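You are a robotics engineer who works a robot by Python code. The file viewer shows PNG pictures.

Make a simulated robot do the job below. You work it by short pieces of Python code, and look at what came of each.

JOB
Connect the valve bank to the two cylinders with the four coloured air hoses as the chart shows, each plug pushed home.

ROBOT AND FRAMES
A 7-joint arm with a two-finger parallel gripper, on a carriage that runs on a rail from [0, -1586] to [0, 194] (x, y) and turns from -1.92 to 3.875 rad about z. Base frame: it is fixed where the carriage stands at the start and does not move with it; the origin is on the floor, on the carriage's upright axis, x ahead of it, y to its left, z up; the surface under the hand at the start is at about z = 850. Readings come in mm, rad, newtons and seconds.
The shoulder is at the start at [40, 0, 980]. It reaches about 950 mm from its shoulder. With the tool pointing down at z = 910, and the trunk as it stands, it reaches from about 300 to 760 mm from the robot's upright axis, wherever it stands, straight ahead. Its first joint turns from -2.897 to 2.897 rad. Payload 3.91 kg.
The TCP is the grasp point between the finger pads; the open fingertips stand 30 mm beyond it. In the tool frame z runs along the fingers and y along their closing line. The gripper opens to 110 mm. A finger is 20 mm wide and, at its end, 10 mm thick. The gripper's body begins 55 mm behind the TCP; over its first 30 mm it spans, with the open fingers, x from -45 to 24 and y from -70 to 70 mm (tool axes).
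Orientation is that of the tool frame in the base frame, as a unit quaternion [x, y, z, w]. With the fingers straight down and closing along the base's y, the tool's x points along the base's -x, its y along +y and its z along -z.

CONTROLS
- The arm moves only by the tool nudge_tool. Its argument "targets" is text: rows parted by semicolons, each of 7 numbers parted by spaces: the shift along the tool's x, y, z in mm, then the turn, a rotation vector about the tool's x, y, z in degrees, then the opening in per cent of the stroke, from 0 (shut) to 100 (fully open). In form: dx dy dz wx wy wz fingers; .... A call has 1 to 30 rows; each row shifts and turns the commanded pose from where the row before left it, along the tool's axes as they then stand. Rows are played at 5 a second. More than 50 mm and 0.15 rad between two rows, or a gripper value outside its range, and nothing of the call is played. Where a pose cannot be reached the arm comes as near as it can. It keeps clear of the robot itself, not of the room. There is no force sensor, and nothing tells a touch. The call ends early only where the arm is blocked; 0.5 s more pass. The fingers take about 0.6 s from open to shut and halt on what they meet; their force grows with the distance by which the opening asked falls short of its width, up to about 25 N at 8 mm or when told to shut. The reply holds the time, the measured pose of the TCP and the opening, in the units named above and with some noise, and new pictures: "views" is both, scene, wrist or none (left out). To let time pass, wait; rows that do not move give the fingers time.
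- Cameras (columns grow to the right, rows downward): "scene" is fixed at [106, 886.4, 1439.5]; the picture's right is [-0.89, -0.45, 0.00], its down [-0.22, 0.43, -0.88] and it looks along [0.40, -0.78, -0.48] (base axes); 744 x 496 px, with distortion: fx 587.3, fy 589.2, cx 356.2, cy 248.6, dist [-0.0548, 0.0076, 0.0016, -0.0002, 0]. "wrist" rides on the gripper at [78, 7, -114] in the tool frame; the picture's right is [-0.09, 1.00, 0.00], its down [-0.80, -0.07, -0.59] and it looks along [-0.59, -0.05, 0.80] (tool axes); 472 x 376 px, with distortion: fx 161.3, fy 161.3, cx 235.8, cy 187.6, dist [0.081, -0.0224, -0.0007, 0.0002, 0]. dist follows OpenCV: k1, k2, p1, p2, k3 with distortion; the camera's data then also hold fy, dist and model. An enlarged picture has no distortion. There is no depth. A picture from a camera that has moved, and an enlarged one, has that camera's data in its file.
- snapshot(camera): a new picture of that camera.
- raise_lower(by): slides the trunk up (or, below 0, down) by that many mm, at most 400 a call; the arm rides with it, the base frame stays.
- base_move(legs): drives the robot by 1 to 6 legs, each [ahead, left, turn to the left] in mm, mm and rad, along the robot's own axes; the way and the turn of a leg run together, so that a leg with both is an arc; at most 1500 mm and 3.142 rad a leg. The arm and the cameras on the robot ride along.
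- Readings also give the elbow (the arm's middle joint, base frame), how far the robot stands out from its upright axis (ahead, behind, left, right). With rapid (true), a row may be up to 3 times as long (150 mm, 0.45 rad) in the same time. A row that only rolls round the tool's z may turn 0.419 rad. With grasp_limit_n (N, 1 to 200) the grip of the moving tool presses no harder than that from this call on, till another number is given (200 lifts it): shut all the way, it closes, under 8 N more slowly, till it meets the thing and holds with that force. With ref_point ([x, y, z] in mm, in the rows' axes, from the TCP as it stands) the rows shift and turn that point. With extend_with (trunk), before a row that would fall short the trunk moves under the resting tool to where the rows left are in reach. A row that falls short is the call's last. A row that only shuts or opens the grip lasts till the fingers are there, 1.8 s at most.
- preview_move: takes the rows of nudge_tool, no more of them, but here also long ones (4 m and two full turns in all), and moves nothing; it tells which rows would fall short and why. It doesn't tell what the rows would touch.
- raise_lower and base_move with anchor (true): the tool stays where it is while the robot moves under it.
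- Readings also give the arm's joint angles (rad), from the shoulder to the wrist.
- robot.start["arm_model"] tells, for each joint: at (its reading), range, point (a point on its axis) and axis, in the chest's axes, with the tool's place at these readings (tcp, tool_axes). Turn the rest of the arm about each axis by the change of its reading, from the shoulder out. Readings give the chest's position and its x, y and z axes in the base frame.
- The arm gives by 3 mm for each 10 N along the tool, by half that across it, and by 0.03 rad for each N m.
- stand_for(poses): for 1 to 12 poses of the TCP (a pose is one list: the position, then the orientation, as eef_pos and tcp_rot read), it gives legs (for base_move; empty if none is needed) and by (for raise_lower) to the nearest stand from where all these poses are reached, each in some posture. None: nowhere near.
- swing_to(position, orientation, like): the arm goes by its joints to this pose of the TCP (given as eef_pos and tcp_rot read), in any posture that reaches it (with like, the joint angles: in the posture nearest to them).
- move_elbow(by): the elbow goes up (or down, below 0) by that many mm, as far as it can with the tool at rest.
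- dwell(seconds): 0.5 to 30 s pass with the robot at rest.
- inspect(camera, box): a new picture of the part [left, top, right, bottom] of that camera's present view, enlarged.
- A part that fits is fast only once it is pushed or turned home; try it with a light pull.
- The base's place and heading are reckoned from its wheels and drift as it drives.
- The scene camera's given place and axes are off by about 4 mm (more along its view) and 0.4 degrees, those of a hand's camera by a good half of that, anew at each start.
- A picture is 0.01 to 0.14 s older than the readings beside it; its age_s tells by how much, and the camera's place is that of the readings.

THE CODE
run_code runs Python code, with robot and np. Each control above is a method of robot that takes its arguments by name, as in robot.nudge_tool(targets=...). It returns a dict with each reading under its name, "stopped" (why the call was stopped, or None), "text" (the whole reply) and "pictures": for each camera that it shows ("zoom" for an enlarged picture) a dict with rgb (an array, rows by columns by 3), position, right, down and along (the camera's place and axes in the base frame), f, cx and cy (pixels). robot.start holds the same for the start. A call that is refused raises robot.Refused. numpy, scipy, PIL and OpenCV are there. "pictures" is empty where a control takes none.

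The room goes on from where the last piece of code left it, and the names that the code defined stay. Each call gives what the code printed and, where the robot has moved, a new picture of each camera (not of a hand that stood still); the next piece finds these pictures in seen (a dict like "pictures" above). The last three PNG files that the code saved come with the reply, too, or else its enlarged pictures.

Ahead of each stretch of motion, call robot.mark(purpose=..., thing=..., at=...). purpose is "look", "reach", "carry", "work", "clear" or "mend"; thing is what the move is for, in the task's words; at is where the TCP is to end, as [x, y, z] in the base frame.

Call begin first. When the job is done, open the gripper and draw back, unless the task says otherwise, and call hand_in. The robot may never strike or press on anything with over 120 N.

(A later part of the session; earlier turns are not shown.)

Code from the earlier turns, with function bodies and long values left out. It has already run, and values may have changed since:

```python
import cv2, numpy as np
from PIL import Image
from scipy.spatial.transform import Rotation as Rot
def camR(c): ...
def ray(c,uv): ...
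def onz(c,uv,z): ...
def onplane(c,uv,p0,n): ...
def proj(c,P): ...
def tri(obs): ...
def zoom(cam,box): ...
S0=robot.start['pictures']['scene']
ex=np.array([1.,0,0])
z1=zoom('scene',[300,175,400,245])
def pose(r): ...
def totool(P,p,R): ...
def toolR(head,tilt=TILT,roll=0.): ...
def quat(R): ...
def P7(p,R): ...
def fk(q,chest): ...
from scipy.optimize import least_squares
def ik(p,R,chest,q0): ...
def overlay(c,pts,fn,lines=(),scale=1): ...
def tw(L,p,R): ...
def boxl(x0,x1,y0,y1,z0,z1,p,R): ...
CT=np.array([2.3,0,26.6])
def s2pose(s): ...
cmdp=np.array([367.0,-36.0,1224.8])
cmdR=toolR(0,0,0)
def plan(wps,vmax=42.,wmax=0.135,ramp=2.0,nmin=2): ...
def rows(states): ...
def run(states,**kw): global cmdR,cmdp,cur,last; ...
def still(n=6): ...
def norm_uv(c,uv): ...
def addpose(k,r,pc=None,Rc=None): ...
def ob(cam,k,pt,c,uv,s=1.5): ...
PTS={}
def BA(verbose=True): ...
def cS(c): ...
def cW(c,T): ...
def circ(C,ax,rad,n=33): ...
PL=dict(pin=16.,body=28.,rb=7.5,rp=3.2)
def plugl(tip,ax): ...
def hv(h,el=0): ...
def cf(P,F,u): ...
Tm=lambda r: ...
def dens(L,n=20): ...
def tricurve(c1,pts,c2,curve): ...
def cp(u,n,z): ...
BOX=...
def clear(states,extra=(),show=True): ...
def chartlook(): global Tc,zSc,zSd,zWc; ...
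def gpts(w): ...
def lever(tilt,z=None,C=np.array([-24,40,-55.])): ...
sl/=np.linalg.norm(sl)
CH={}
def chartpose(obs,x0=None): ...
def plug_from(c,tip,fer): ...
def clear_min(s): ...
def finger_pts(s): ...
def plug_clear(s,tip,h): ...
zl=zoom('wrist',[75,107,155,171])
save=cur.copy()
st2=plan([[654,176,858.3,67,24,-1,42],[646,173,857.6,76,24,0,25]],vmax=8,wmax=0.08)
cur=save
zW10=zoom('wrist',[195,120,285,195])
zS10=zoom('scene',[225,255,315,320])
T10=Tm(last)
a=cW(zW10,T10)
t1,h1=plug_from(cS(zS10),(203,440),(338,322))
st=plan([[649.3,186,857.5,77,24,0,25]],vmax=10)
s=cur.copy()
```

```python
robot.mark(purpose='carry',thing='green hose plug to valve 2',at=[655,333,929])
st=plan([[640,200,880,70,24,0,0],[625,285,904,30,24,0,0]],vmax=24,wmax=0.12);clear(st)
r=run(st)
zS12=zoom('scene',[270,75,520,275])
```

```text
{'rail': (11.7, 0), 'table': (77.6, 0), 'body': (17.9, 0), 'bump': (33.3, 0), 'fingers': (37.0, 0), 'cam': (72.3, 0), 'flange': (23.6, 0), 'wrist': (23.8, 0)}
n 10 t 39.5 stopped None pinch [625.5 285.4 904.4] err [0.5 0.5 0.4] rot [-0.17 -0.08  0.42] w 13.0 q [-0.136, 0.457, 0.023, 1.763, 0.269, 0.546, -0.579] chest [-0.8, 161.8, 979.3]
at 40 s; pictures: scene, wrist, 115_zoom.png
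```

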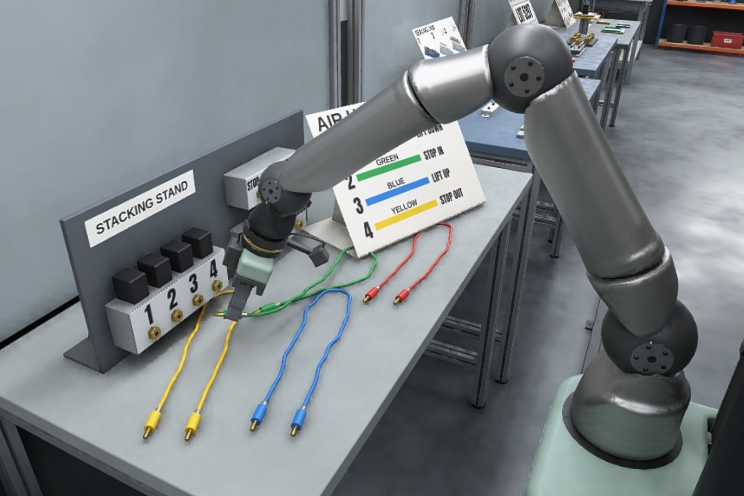

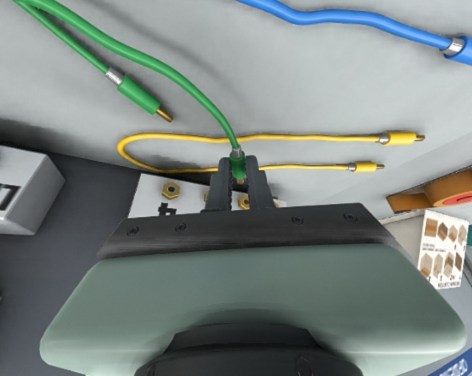

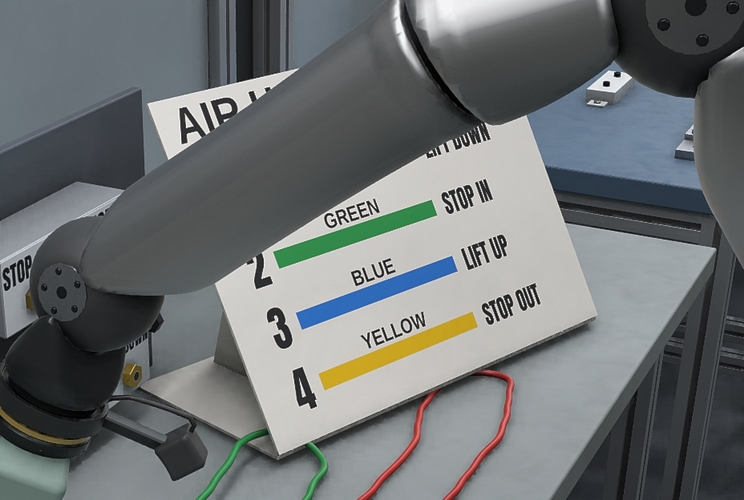

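```python
c=cS(zS12)
x=chartpose([(c,'TL',(148,103)),(c,'BR',(596,316)),(c,'BL',(279,453)),(c,'yTL',(319,373)),(c,'yBR',(477,327)),(c,'bTL',(296,313)),(c,'bBR',(457,271))])
Rch=Rot.from_euler('ZYX',x[3:6],degrees=True).as_matrix()
print('back corner',x[:3]+Rch@[0,181,0],'apex',x[:3]+Rch@CH['TL'],'far',x[:3]+Rch@[420,0,0])
print('entry',Rch.T@(onplane(c,(309,446),x[:3]+Rch@[0,0,3.6],Rch@np.cross([1,0,0],sl))-x[:3]))
S=cS(S0)
print('backplate', onplane(S,(303,111),[765,0,0],ex),onplane(S,(62,220),[765,0,0],ex),onz(S,(104,373),850),onz(S,(64,356),850),onz(cS(z1),(62,330),850))
zS12b=zoom('scene',[280,190,400,290])
```

```text
chart F [570.13 -39.22 854.89] yaw,pitch,roll [-110.91    0.09   -1.25] res [ 0. -1. -0. -1.  0. -1. -0.  0.  0.  1. -1.  1.  0.  1.]
back corner [ 739.17 -103.79  850.94] apex [ 713.92  -94.07 1115.48] far [ 420.23 -431.56  854.2 ]
entry [34.37 -2.17 -0.21]
backplate [ 765.   -166.13 1099.4 ] [ 765.    442.69 1104.68] [756.59 444.77 850.  ] [845.13 445.79 850.  ] [ 754.03 -146.78  850.  ]
at 40 s; pictures: 117_zoom.png
```

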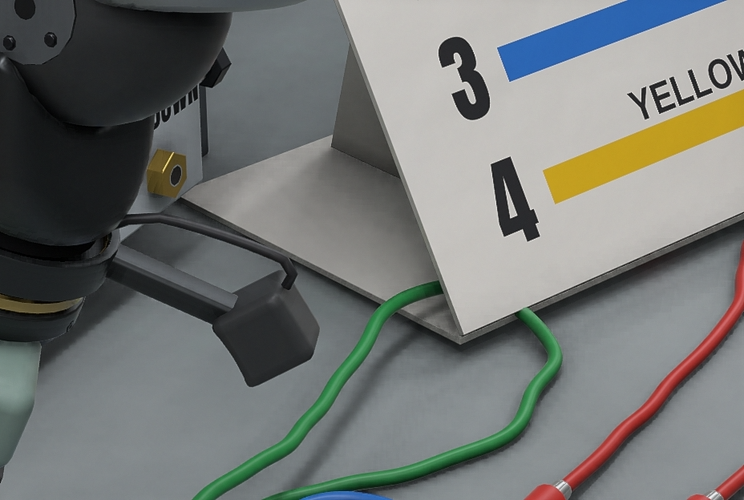

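```python
BOX[6]=(753,845,-152,447,850,1108)
P=PTS['V2']
st=plan([[P[0]-32.5-13,P[1],P[2],0,24,0,0]],vmax=18,wmax=0.1);clear(st)
r=run(st)
def portlook(n,k):
    global zWp,zSp,Tp
    Tp=Tm(last);uv=proj(cS(S0),PTS[n]-[8,0,0])
    zSp=zoom('scene',[uv[0]-40,uv[1]-28,uv[0]+40,uv[1]+26]);zWp=zoom('wrist',[200,142,278,205])
portlook('V2',13)
```

```text
{'rail': (64.1, 0), 'table': (119.7, 0), 'body': (72.3, 0), 'bump': (49.4, 7), 'fingers': (32.4, 7), 'cam': (159.7, 7), 'flange': (76.0, 7), 'wrist': (110.8, 7)}
n 8 t 41.5 stopped None pinch [650.9 332.8 903.1] err [-0.2  0.1 -1. ] rot [-0.07 -0.13  0.34] w 13.1 q [-0.574, 0.562, -0.351, 1.63, 0.112, 0.578, 0.223] chest [-0.7, 161.7, 979.3]
at 42 s; pictures: scene, wrist, 119_zoom.png, 120_zoom.png
```

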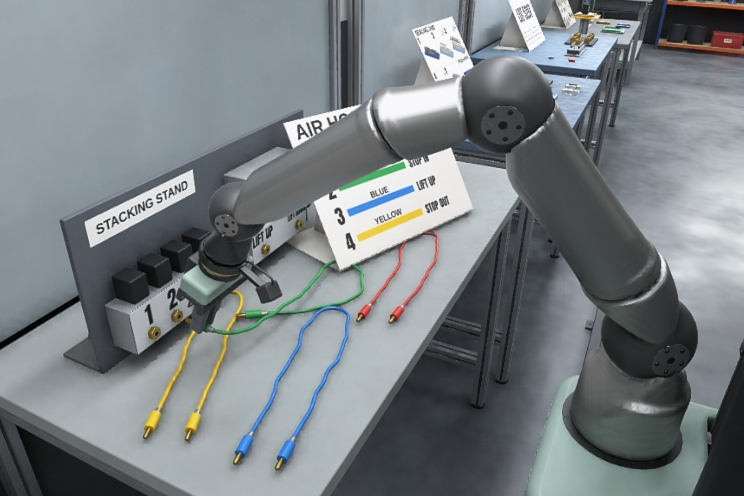

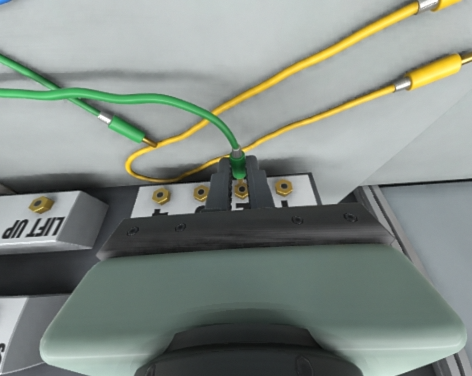

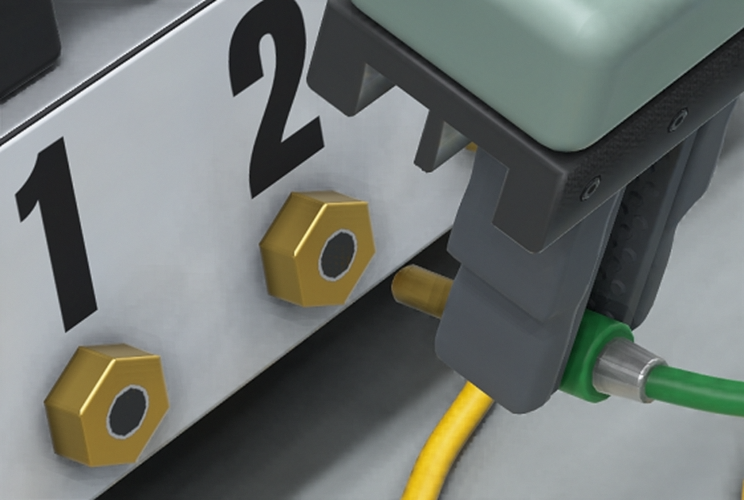

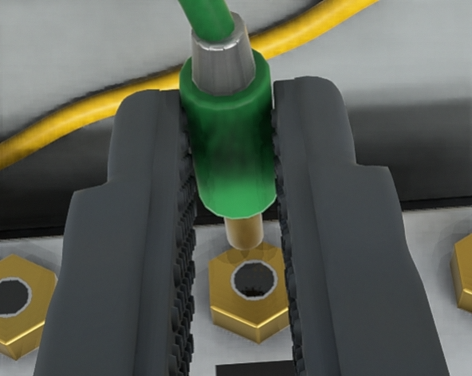

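```python
def plugl(tip,ax):
    ax=np.array(ax,float)/np.linalg.norm(ax);tip=np.array(tip)
    return [circ(tip-ax*1.5,ax,PL['rp']),circ(tip-ax*PL['pin'],ax,PL['rb']),circ(tip-ax*(PL['pin']+PL['body']),ax,PL['rb']),circ(tip-ax*53.8,ax,4.4)]
def showfit(tip,ax,port,aw=None,sc=None):
    aw=aw or cW(zWp,Tp);sc=sc or cS(zSp)
    L=plugl(tip,ax)+[circ(port,ex,4.0)]
    A=overlay(aw,[tip],None,L,2);B=overlay(sc,[tip],None,L,1.5)
    Image.fromarray(A[:,150:-150]).save('o1.png');Image.fromarray(B).save('o2.png')
aw=cW(zWp,Tp)
port,e=tri([(aw,(254,279)),(cS(zSp),(339,254))]);print(port,e,PTS['V2'])
tip=Tp[0]+Tp[1]@CT+ex*32.5;print(tip)
print(tri([(aw,(216,30)),(cS(zSp),(652,381))]))
showfit(tip,ex,port)
```

```text
[694.38 334.54 905.74] [array([ 0. , -0.1]), array([-0. , -0.2])] [696.53 332.71 904.11]
[683.45 332.77 903.6 ]
(array([630.08, 332.29, 899.73]), [array([-0.1, -3. ]), array([-1.4, -2. ])])
at 42 s; pictures: o1.png, o2.png
```

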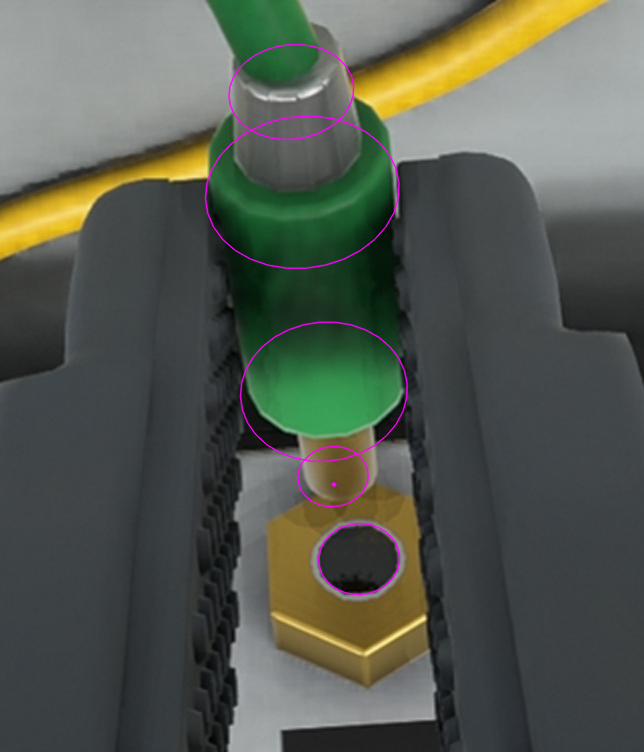

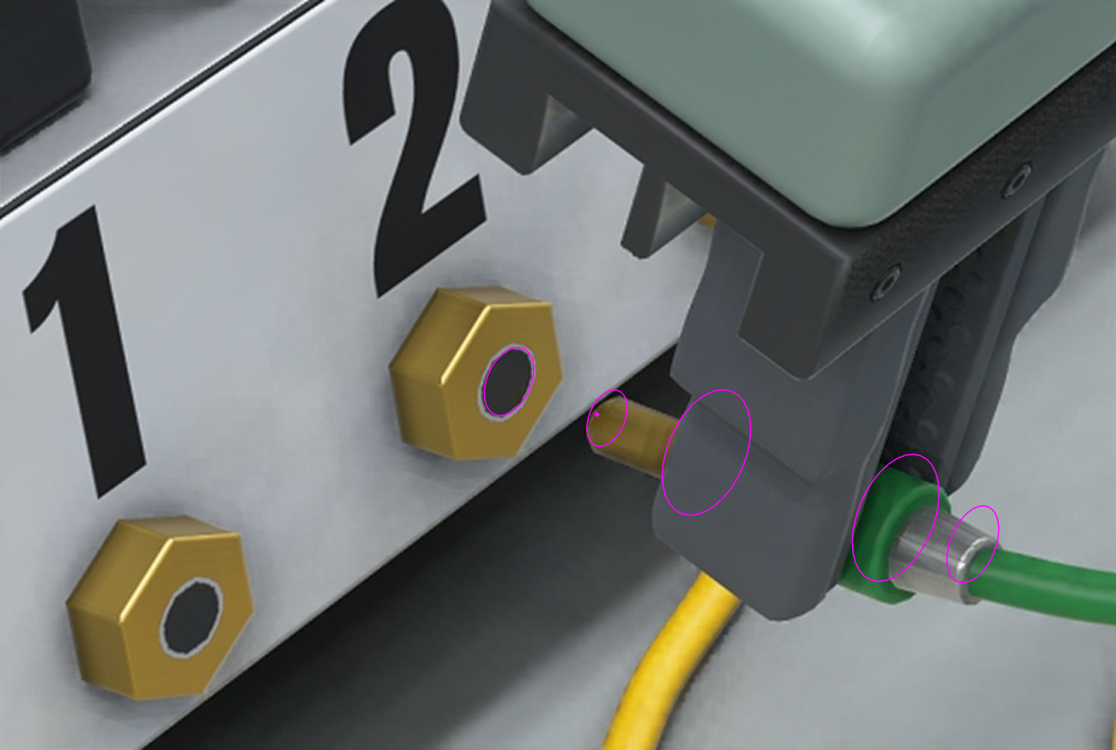

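```python
def fitplug(obs,tip0,h0=0,el0=0,prior=None):
    # obs: (camera, kind, uv); kinds: pin/body = side outline; tip = end outline; front/rear = body rims; fer = ferrule end centre
    def f(x):
        tip=x[:3];ax=hv(x[3],x[4]);out=[]
        for c,k,uv in obs:
            o,d=ray(c,uv)
            if k in('pin','body'):
                n=np.cross(d,ax);n/=np.linalg.norm(n);out.append((abs((tip-o)@n)-PL['rp' if k=='pin' else 'rb'])/0.2)
            elif k=='fer':
                v=tip-ax*53.8-o;out+=list((v-d*(v@d))/0.5)
            else:
                off,rad=dict(tip=(0.9,2.9),front=(16.8,7.2),rear=(42.3,7.2))[k]
                v=circ(tip-ax*off,ax,rad,181)-o;out.append(np.linalg.norm(v-np.outer(v@d,d),axis=1).min()/0.4)
        out+=[(x[3]-h0)/2,(x[4]-el0)/10]
        return np.array(out)
    s=least_squares(f,np.r_[tip0,h0,el0],diff_step=None,x_scale=1.,method='lm');print('tip',s.x[:3],'head,el',s.x[3:],'res',s.fun.round(1));return s.x
sc=cS(zSp)
xp=fitplug([(sc,'pin',(415,265)),(sc,'pin',(450,279)),(sc,'pin',(398,302)),(sc,'pin',(438,318)),(sc,'tip',(391,284)),(sc,'fer',(651,382)),
 (aw,'pin',(226,228)),(aw,'pin',(262,226)),(aw,'fer',(216,28)),(aw,'front',(238,219)),(aw,'body',(181,78)),(aw,'body',(271,72))],tip)
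print('port-tip',port-xp[:3])
showfit(xp[:3],hv(*xp[3:]),port)
```

```text
tip [683.13 333.54 903.49] head,el [0.71 3.92] res [ 0.4  0.4  0.4  0.3  0.9  0.  -0.1  0.1 -0.   0.3 -0.7  1.2 -0.7  0.3 -2.8 -2.3  0.4  0.4]
port-tip [11.25  1.    2.26]
at 42 s; pictures: o1.png, o2.png
```

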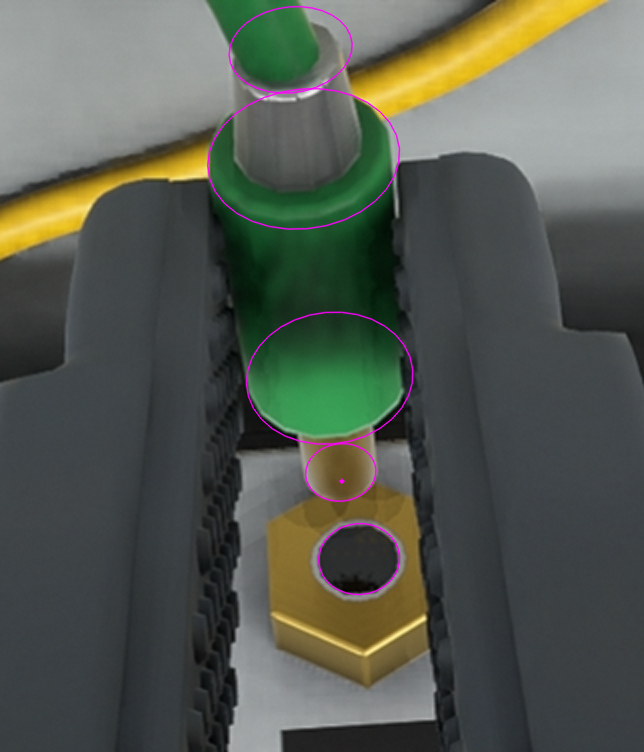

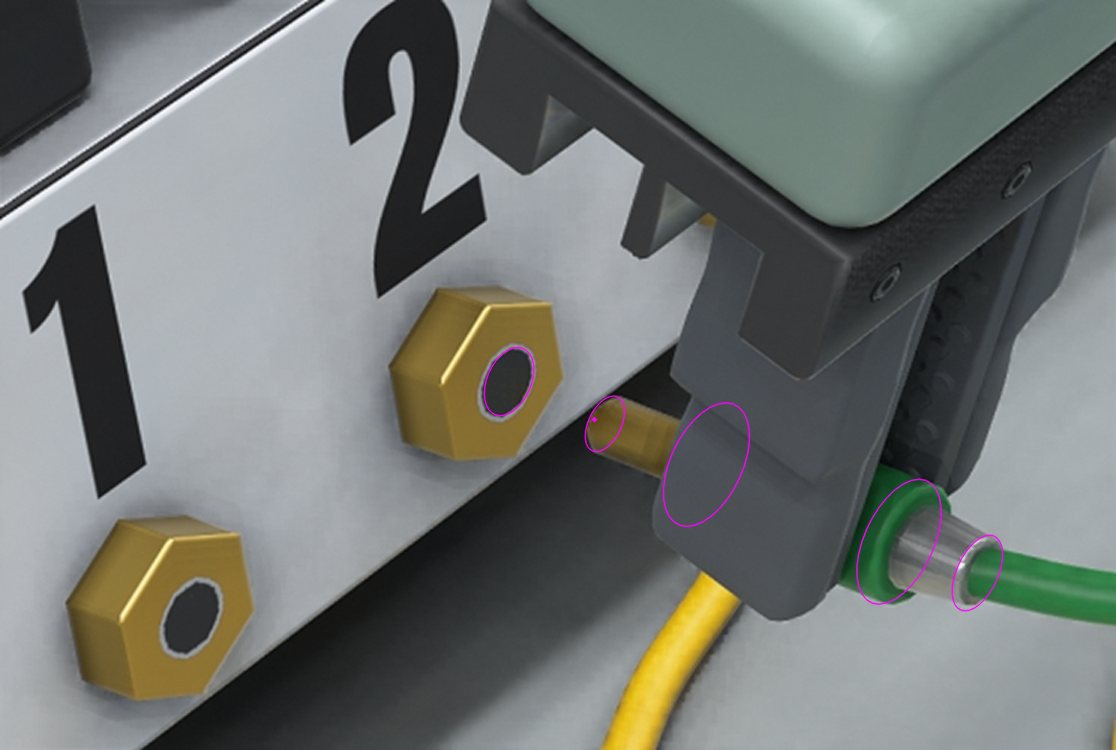

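```python
PL.update(rb=7.05,rp=3.4)
def tipmove(tip,d,dh=0,dt=0):
    # tip: measured with the pose Tp; shifts it by d while turning the hand about it
    tt=Tp[1].T@(tip-Tp[0]);p,R=s2pose(cur);Q=p+R@tt+np.array(d)
    s=cur.copy();s[3]+=dh;s[4]+=dt;p2,R2=s2pose(s);s[:3]+=Q-(p2+R2@tt);return s,tt
s,TT=tipmove(xp[:3],port-xp[:3]-[2.5,0,0],-0.5,-3.5);print(s,TT)
AX=Tp[1].T@hv(*xp[3:])
st=plan([s],vmax=6,wmax=0.04);clear(st)
r=run(st);portlook('V2',14)
aw=cW(zWp,Tp);sc=cS(zSp)
```

```text
[659.84 334.   908.33  -0.5   20.5    0.     0.  ] [-27.05   0.68  39.82]
{'rail': (53.6, 3), 'table': (120.8, 0), 'body': (58.9, 3), 'bump': (34.6, 3), 'fingers': (23.4, 3), 'cam': (144.9, 3), 'flange': (63.6, 3), 'wrist': (98.7, 3)}
n 4 t 42.7 stopped None pinch [659.3 335.1 908.5] err [-0.7  1.   0.1] rot [ 0.04 -0.23  0.27] w 13.1 q [-0.545, 0.597, -0.337, 1.536, 0.127, 0.688, 0.216] chest [-0.7, 161.6, 979.3]
at 43 s; pictures: scene, wrist, 123_zoom.png, 124_zoom.png
```

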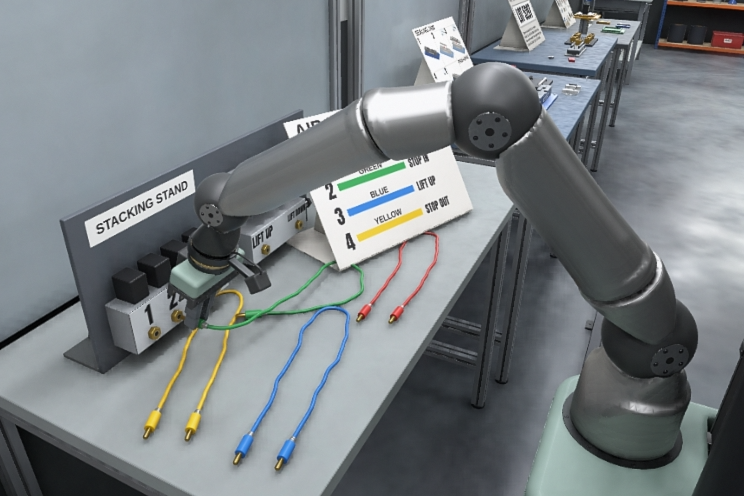

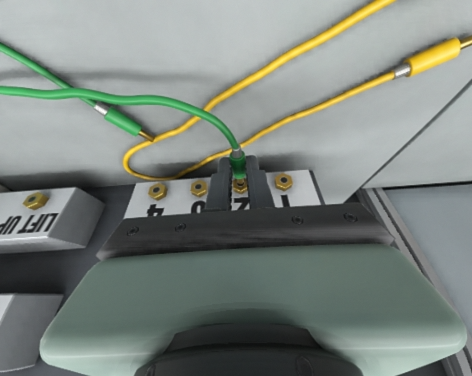

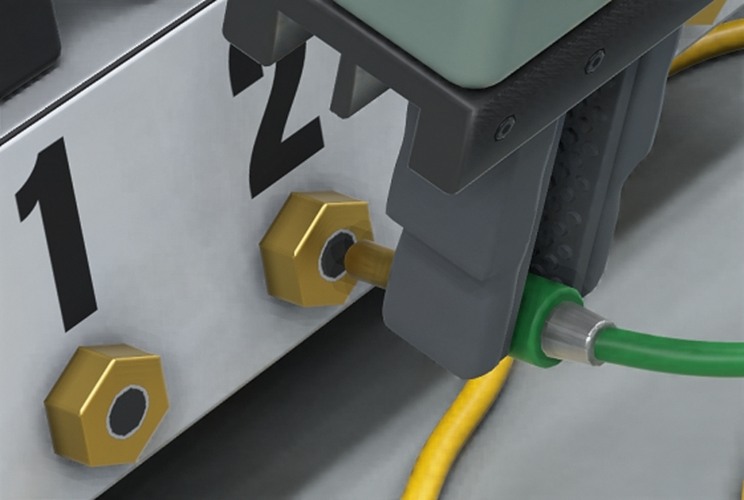

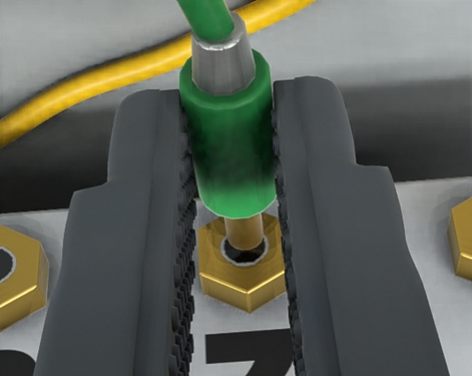

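```python
robot.mark(purpose='work',thing='green hose plug into valve 2',at=list(cmdp+[21,0,0]))
s=cur.copy();s[0]+=21.5
st=plan([s],vmax=5);clear(st)
r=run(st);portlook('V2',15)
```

```text
{'rail': (32.1, 6), 'table': (127.2, 6), 'body': (37.4, 6), 'bump': (13.1, 6), 'fingers': (1.9, 6), 'cam': (123.9, 6), 'flange': (48.3, 6), 'wrist': (81.9, 6)}
n 7 t 44.2 stopped None pinch [676.5 332.8 907. ] err [-4.5 -1.2 -1.3] rot [-0.11  0.8   0.48] w 13.0 q [-0.513, 0.646, -0.323, 1.445, 0.14, 0.749, 0.201] chest [-0.8, 160.5, 979.4]
at 44 s; pictures: scene, wrist, 127_zoom.png, 128_zoom.png
```

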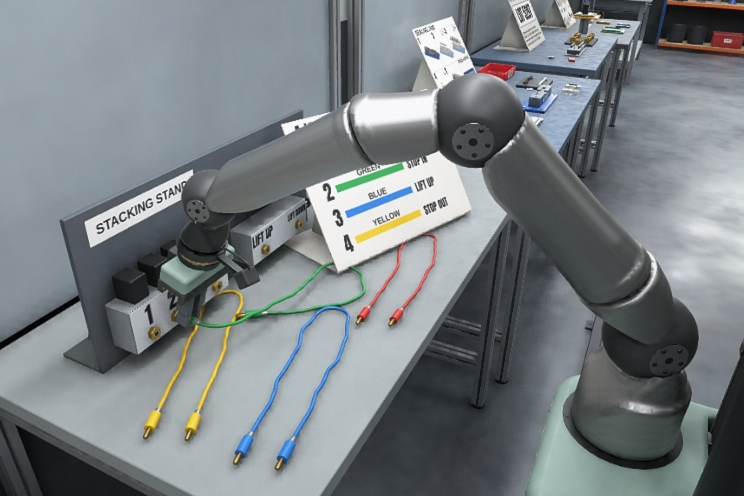

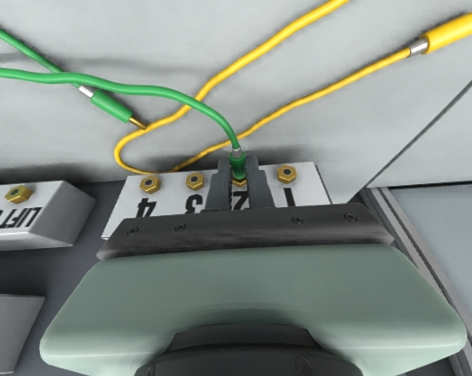

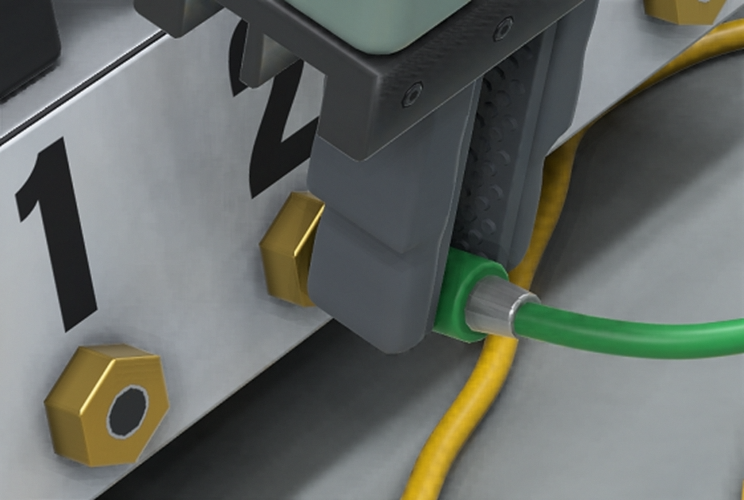

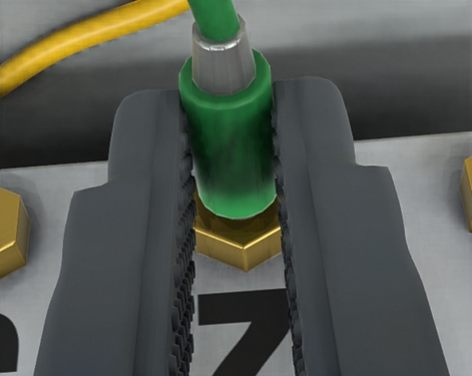

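```python
def depth(n,c,uv):
    o,d=ray(cS(c),uv);P=PTS[n];A=np.c_[ex,-d];t=np.linalg.lstsq(A,o-P,rcond=None)[0]
    print('ferrule end from port face',round(t[0],2),'off axis',round(np.linalg.norm(P+t[0]*ex-o-t[1]*d),2));return t[0]
depth('V2',zSp,(602,343));depth('V2',zSp,(523,315))
home=cur.copy()
robot.mark(purpose='work',thing='light pull on green hose plug at valve 2',at=list(cmdp+[-6.5,0,0]))
s=cur.copy();s[0]-=6.5
r=run(plan([s],vmax=4));portlook('V2',16)
```

```text
ferrule end from port face -57.14 off axis 0.13
ferrule end from port face -40.26 off axis 0.25
n 4 t 45.1 stopped None pinch [676.6 332.8 906.6] err [ 1.6 -1.2 -1.8] rot [-0.19 -0.23  0.23] w 13.0 q [-0.52, 0.635, -0.326, 1.466, 0.134, 0.719, 0.204] chest [0.9, 160.9, 979.3]
at 45 s; pictures: scene, wrist, 131_zoom.png, 132_zoom.png
```

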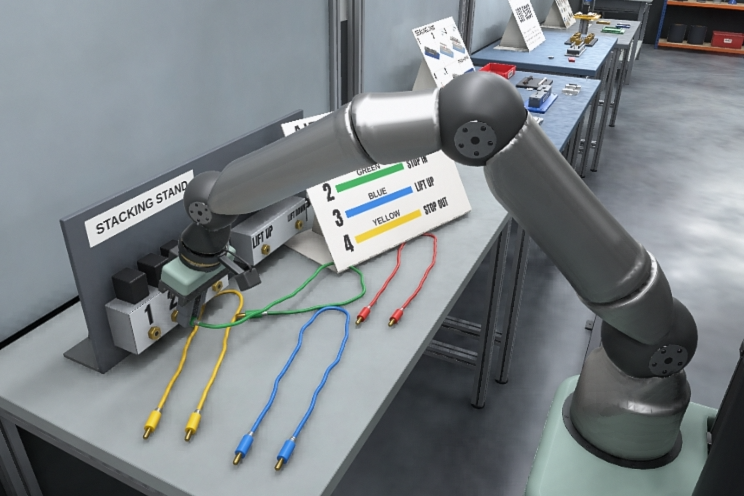

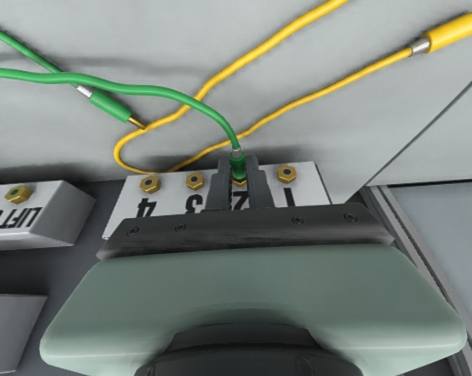

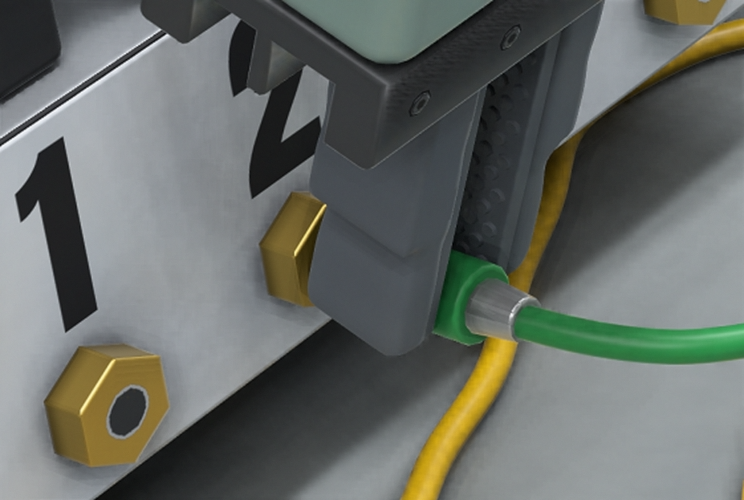

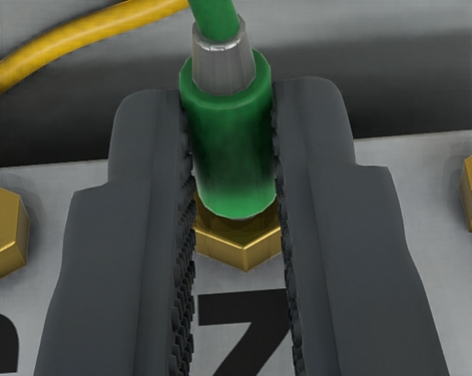

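```python
aw=cW(zWp,Tp);sc=cS(zSp)
tipn=Tp[0]+Tp[1]@TT;print('tip',tipn,'port',port)
zz=zoom('wrist',[222,165,258,194])
showfit(tipn,Tp[1]@AX,port)
Image.fromarray(zz['rgb']).save('o3.png')
# port from hex corners seen in the wrist view
print(onplane(aw,(246,249),port,ex)-port, onplane(aw,(246,270),port+[8,0,0],ex)-port)
```

```text
tip [707.83 333.85 905.43] port [694.38 334.54 905.74]
[ 0.   -0.25 10.82] [ 8.   -0.72  9.9 ]
at 45 s; pictures: o1.png, o2.png, o3.png
```

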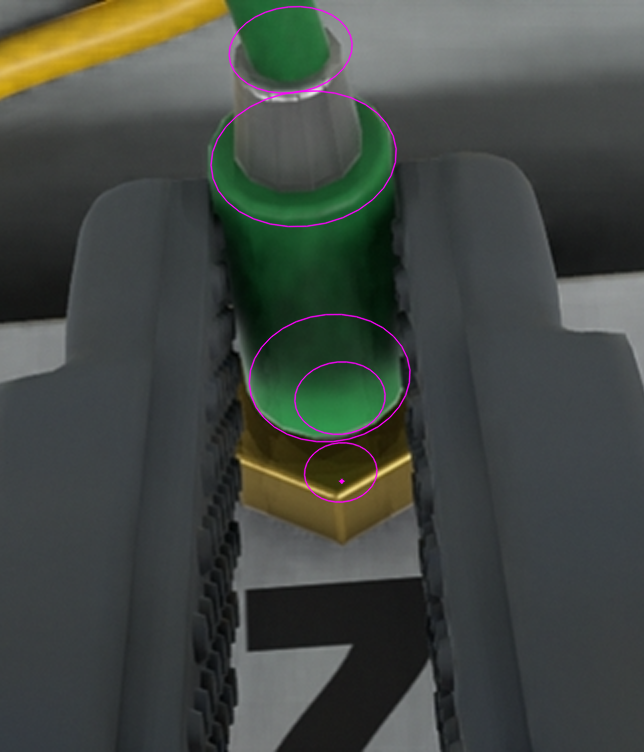

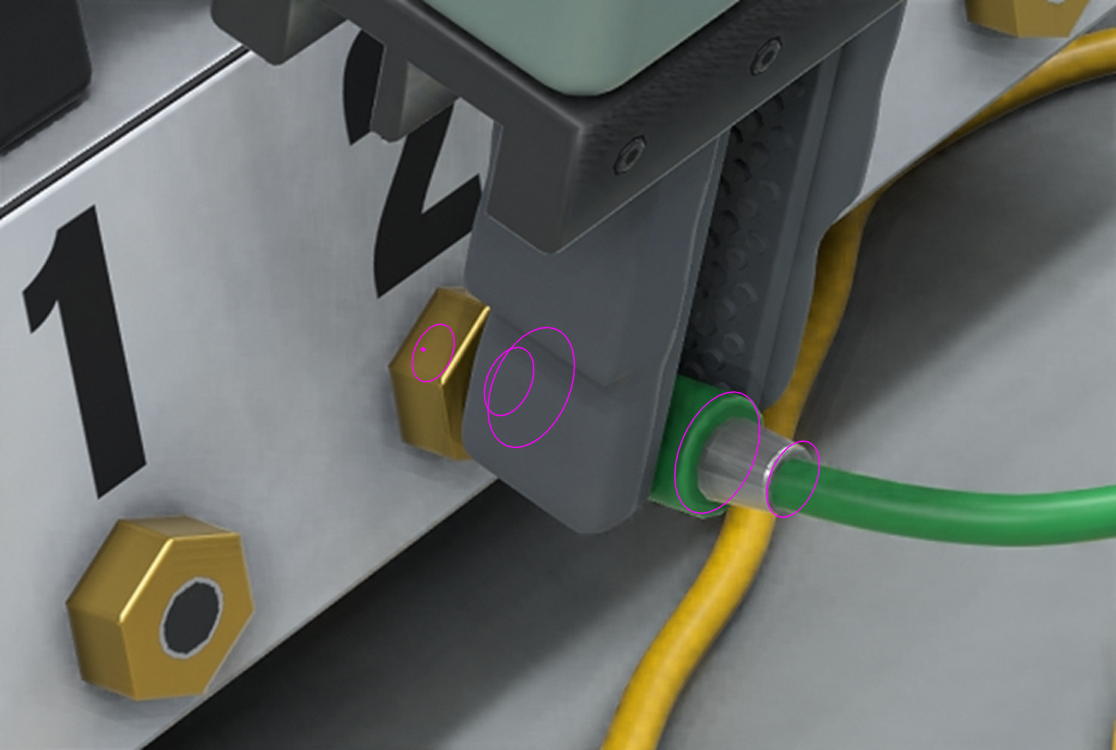

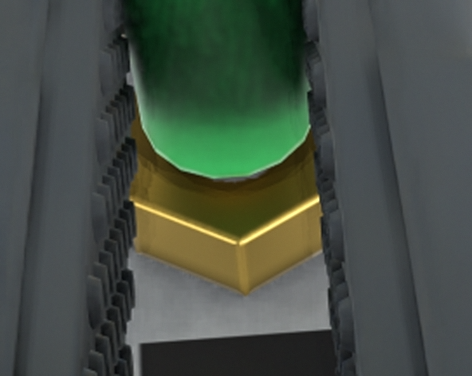

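```python
robot.mark(purpose='work',thing='green hose plug into valve 2',at=list(cmdp+[9.5,0,0]))
s=home.copy();s[0]+=3;s[1]-=0.6;s[2]-=0.6
r=run(plan([s],vmax=4));portlook('V2',17)
```

```text
n 5 t 46.4 stopped None pinch [681.2 334.1 907.9] err [-3.   0.7  0.2] rot [-0.09  0.46  0.37] w 13.0 q [-0.508, 0.654, -0.319, 1.433, 0.14, 0.749, 0.199] chest [-0.7, 160.9, 980.1]
at 46 s; pictures: scene, wrist, 136_zoom.png, 137_zoom.png
```

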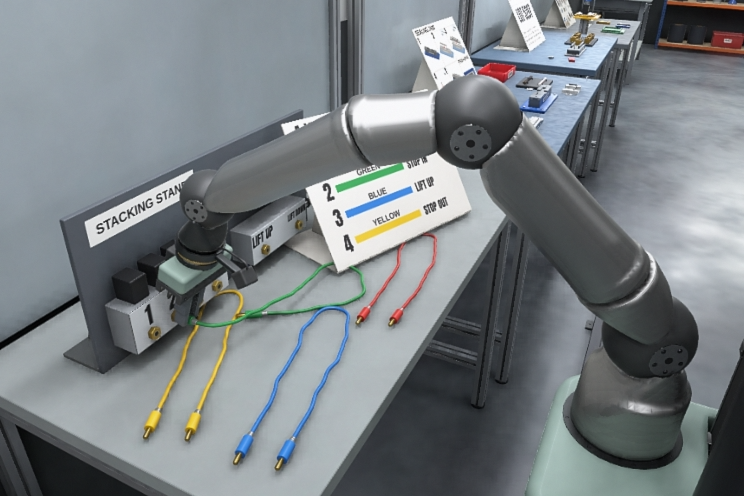

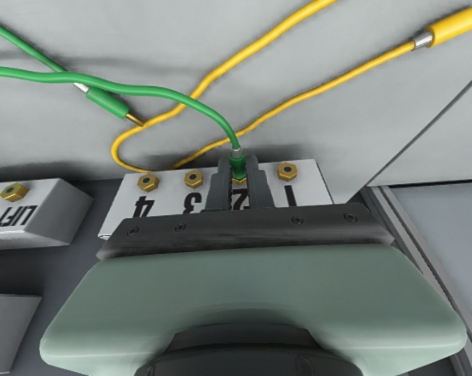

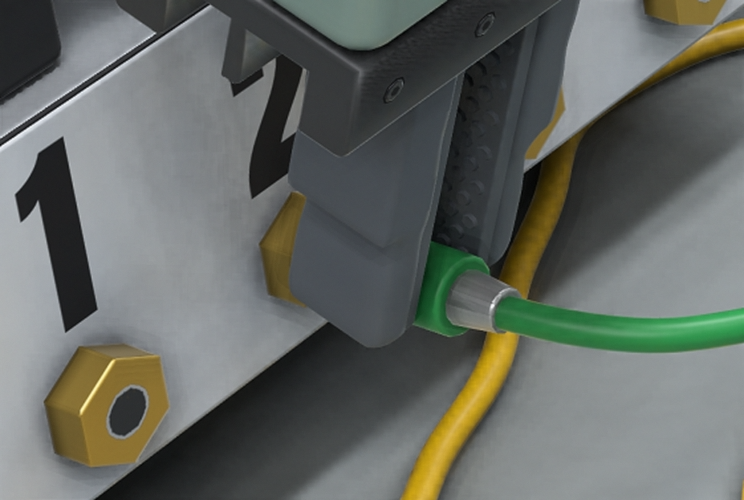

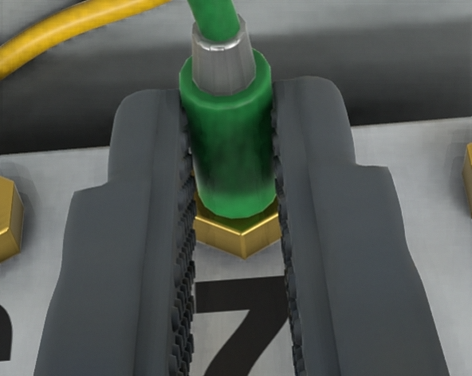

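```python
depth('V2',zSp,(503,309))
robot.mark(purpose='work',thing='light pull on green hose plug at valve 2',at=list(cmdp+[-6,0,0]))
s=cur.copy();s[0]-=6
r=run(plan([s],vmax=4));portlook('V2',18)
```

```text
ferrule end from port face -36.03 off axis 0.11
n 4 t 47.3 stopped None pinch [681.  334.1 907.7] err [ 2.5  0.6 -0.1] rot [ 0.13 -0.35  0.41] w 13.0 q [-0.513, 0.644, -0.323, 1.454, 0.136, 0.721, 0.201] chest [-0.3, 160.7, 978.7]
at 47 s; pictures: scene, wrist, 140_zoom.png, 141_zoom.png
```

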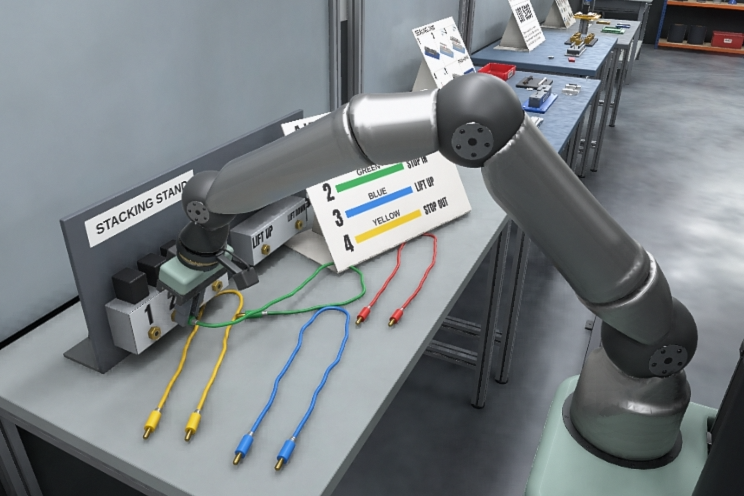

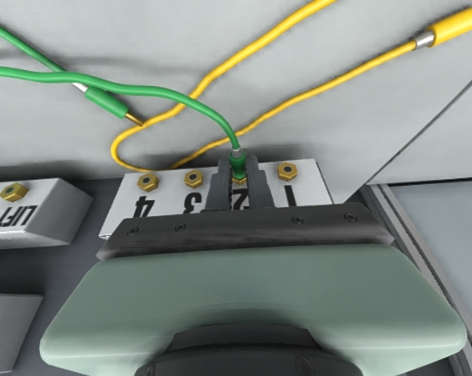

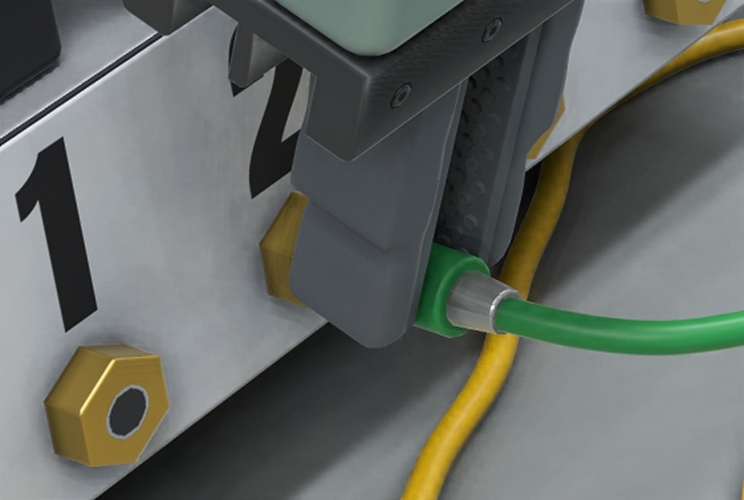

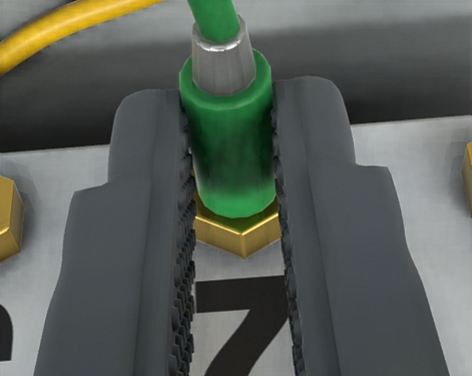

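```python
zC2=zoom('scene',[275,95,495,295]);c=cS(zC2)
S=cS(S0)
print('blue table',[onz(S,uv,850).round() for uv in [(560,156),(420,135),(600,80),(405,103),(447,111),(490,112),(530,130)]])
for cy in (-560,-640,-700):
  for s in ([450,-345,878,72,50,30,20],[430,-580,885,78,50,30,0],[660,-612,878,86.5,50,30,0],[390,-420,1030,72,50,30,20]):
    p,R=s2pose(np.array(s,float));q,e=ik(p,R,np.array([0,cy,980.]),np.array([0,.7,0,1.4,1,1.3,-1.8]));print(cy,s[:3],q,round(e,1))
```

```text
blue table [array([ 314., -879.,  850.]), array([ 759., -867.,  850.]), array([  330., -2040.,   850.]), array([  958., -1216.,   850.]), array([  777., -1186.,   850.]), array([  631., -1251.,   850.]), array([  451., -1098.,   850.])]
-560 [450, -345, 878] [-0.06  0.49  0.    2.12  1.22  1.09 -1.88] 0.0
-560 [430, -580, 885] [ 0.45  0.55 -0.    1.96  0.74  1.41 -2.  ] 0.0
-560 [660, -612, 878] [ 0.33  1.2  -0.    0.67  0.76  1.9  -1.58] 0.0
-560 [390, -420, 1030] [ 0.14  0.08  0.    2.17  0.98  1.36 -1.6 ] 0.0
-640 [450, -345, 878] [-0.24  0.51  0.    2.08  1.35  1.   -1.83] 0.0
-640 [430, -580, 885] [ 0.29  0.5  -0.    2.06  0.87  1.31 -1.97] 0.0
-640 [660, -612, 878] [ 0.22  1.1  -0.    0.88  0.8   1.75 -1.58] 0.0
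-640 [390, -420, 1030] [-0.08  0.07  0.    2.18  1.09  1.22 -1.52] 0.0
-700 [450, -345, 878] [-0.37  0.54  0.    2.02  1.43  0.94 -1.77] 0.0
-700 [430, -580, 885] [ 0.16  0.48  0.    2.1   0.97  1.24 -1.94] 0.0
-700 [660, -612, 878] [ 0.13  1.06  0.    0.96  0.84  1.67 -1.56] 0.0
-700 [390, -420, 1030] [-0.24  0.09  0.    2.15  1.16  1.11 -1.45] 0.0
at 47 s; pictures: 143_zoom.png
```

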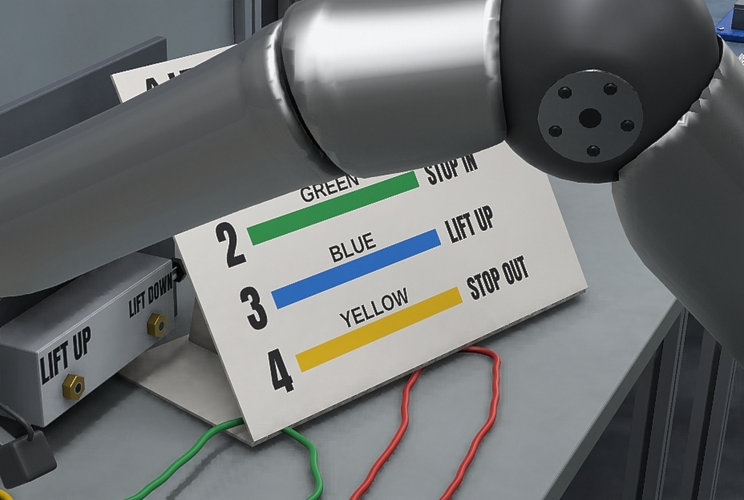

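```python
xc=chartpose([(c,'TL',(111,75)),(c,'BR',(587,287)),(c,'BL',(253,440)),(c,'yTL',(297,356)),(c,'yBR',(462,302)),(c,'bTL',(271,293)),(c,'bBR',(441,244))])
Rch=Rot.from_euler('ZYX',xc[3:6],degrees=True).as_matrix()
print('back corner',xc[:3]+Rch@[0,181,0],'apex',xc[:3]+Rch@CH['TL'],'far',xc[:3]+Rch@[420,0,0],xc[:3]+Rch@CH['TR'])
robot.mark(purpose='clear',thing='green hose plug at valve 2',at=[385,320,1050])
s=cur.copy();s[0]+=2.5;s[6]=28
st0=[s,s]
save=cur.copy();cur=s.copy()
st=plan([[660,334,945,2,22,0,28],[520,338,1000,35,35,14,26],[385,340,1030,72,50,30,24]]);cur=save
clear(st0+st);print(robot.preview_move(targets=rows(st0+st))['text'])
r=run(st0+st)
zV2=zoom('scene',[140,285,220,339])
```

```text
chart F [578.17  31.53 854.56] yaw,pitch,roll [-109.96   -0.2    -1.2 ] res [ 0. -1. -0. -1.  1. -0. -1. -1.  1.  1. -1.  1.  0.  1.]
back corner [748.25 -30.27 850.78] apex [ 723.07  -19.61 1115.29] far [ 434.77 -363.23  856.01] [ 578.8  -414.79 1115.61]
{'rail': (32.6, 1), 'table': (126.6, 1), 'body': (37.9, 0), 'bump': (13.6, 1), 'fingers': (3.5, 0), 'cam': (124.2, 0), 'flange': (48.1, 0), 'wrist': (81.9, 0)}
every row is in reach
n 15 t 50.8 stopped None pinch [ 386.4  340.5 1030.4] err [1.4 0.5 0.5] rot [-0.05 -0.2   0.15] w 24.6 q [0.058, 0.054, 0.026, 2.192, 1.028, 1.292, -1.559] chest [-0.6, 160.6, 978.7]
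at 51 s; pictures: scene, wrist, 146_zoom.png
```

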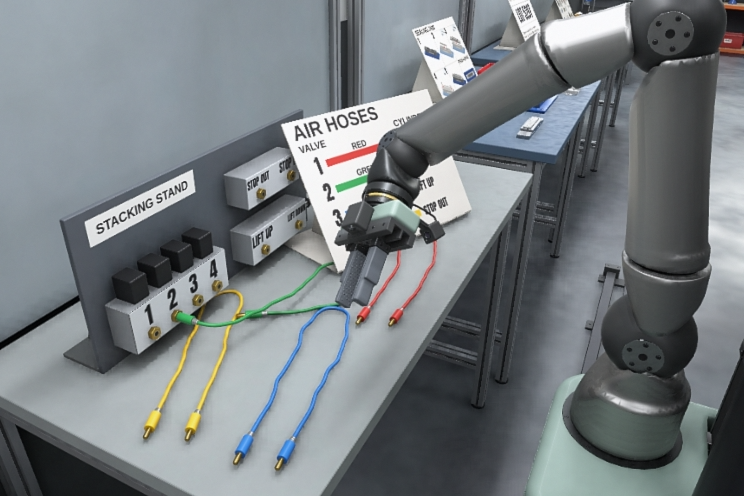

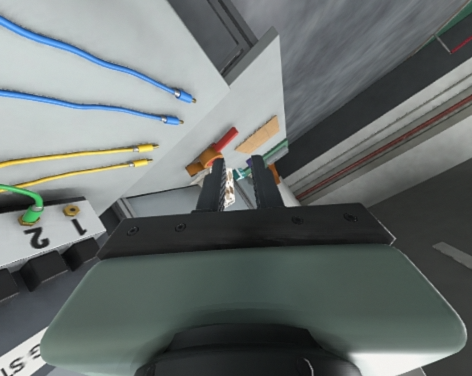

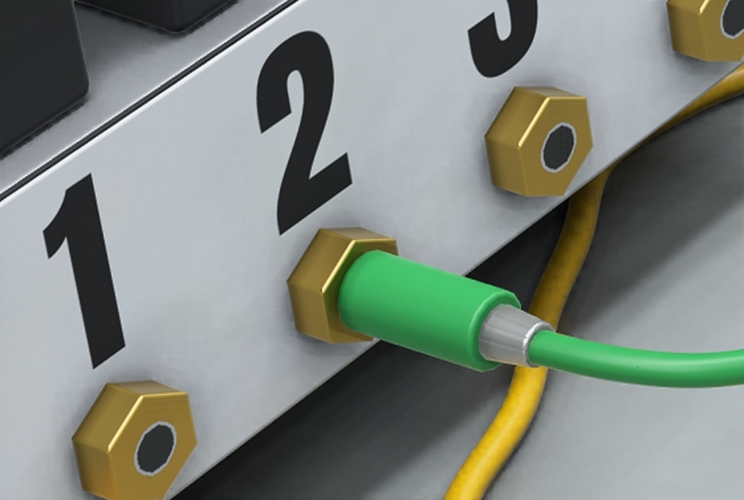

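```python
G=np.concatenate([v[:,:3]@cmdR.T+cmdp+np.outer(v[:,3],ex) for v in gpts(24).values()]);print('max x',G[:,0].max(),'min z',G[:,2].min())
robot.mark(purpose='mend',thing='chart, to free the green hose and put the chart back',at=[435,-370,900])
before=last
r=robot.base_move(legs=[[0,-780,0]]);print(r['text']);last=r
cur[1]-=780;cmdp,cmdR=s2pose(cur);print('err',pose(r)[0]-cmdp)
```

```text
max x 454.3733223875346 min z 1011.9990332417294
t: 55.0
eef_pos: [388.9, -456.3, 1047.6]
tcp_rot: [-0.427, 0.773, 0.428, 0.192]
gripper_width: 24.6
joint angles: [0.056, 0.052, 0.026, 2.192, 1.028, 1.292, -1.557]
elbow: [99.0, -616.5, 1355.5]
trunk travel left (down, up): [-425.0, 165.0]
robot x, y, heading: [-3.9, -620.3, -0.001]
stands out: [459.0, 209.0, 1018.0, 1182.0]
chest position: [-0.3, -614.3, 979.8]
chest axes: [[1.0, -0.0015, 0.0], [0.0015, 1.0, -0.0002], [0.0, 0.0002, 1.0]]
err [0.77 4.59 1.27]
at 55 s; pictures: scene, wrist
```

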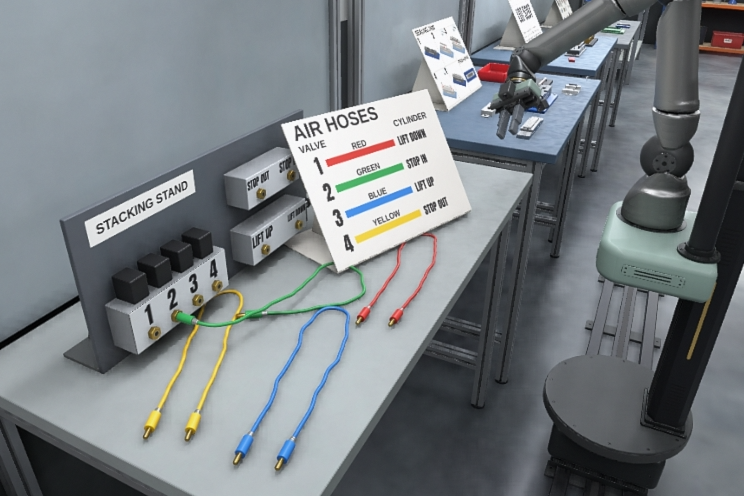

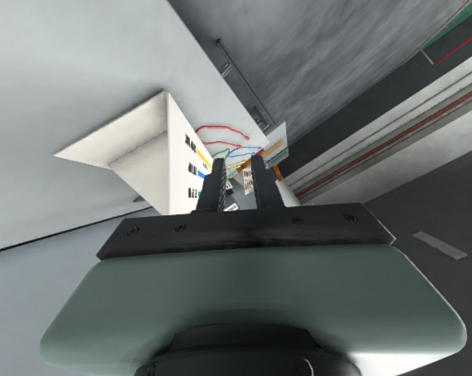

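```python
cur[1]+=4.6;cmdp,cmdR=s2pose(cur);T20=Tm(last)
zW20=zoom('wrist',[45,75,225,219]);zS20=zoom('scene',[400,80,560,230])
a=cW(zW20,T20)
overlay(a,[xc[:3]+Rch@np.array(v) for v in ([421,0,3.5],[421,181,3],CH['TR'])],'o1.png',[[xc[:3]+Rch@np.array(v) for v in ([421,181,3],[421,0,3.5],CH['TR'])]],2)
overlay(cS(zS20),[xc[:3]+Rch@np.array(v) for v in ([421,0,3.5],CH['TR'])],'o2.png',boxl(-10,10,12.3,22.3,0,30,*T20)+boxl(-10,10,-22.3,-12.3,0,30,*T20),1.5);
```

```text
at 55 s; pictures: o1.png, o2.png
```

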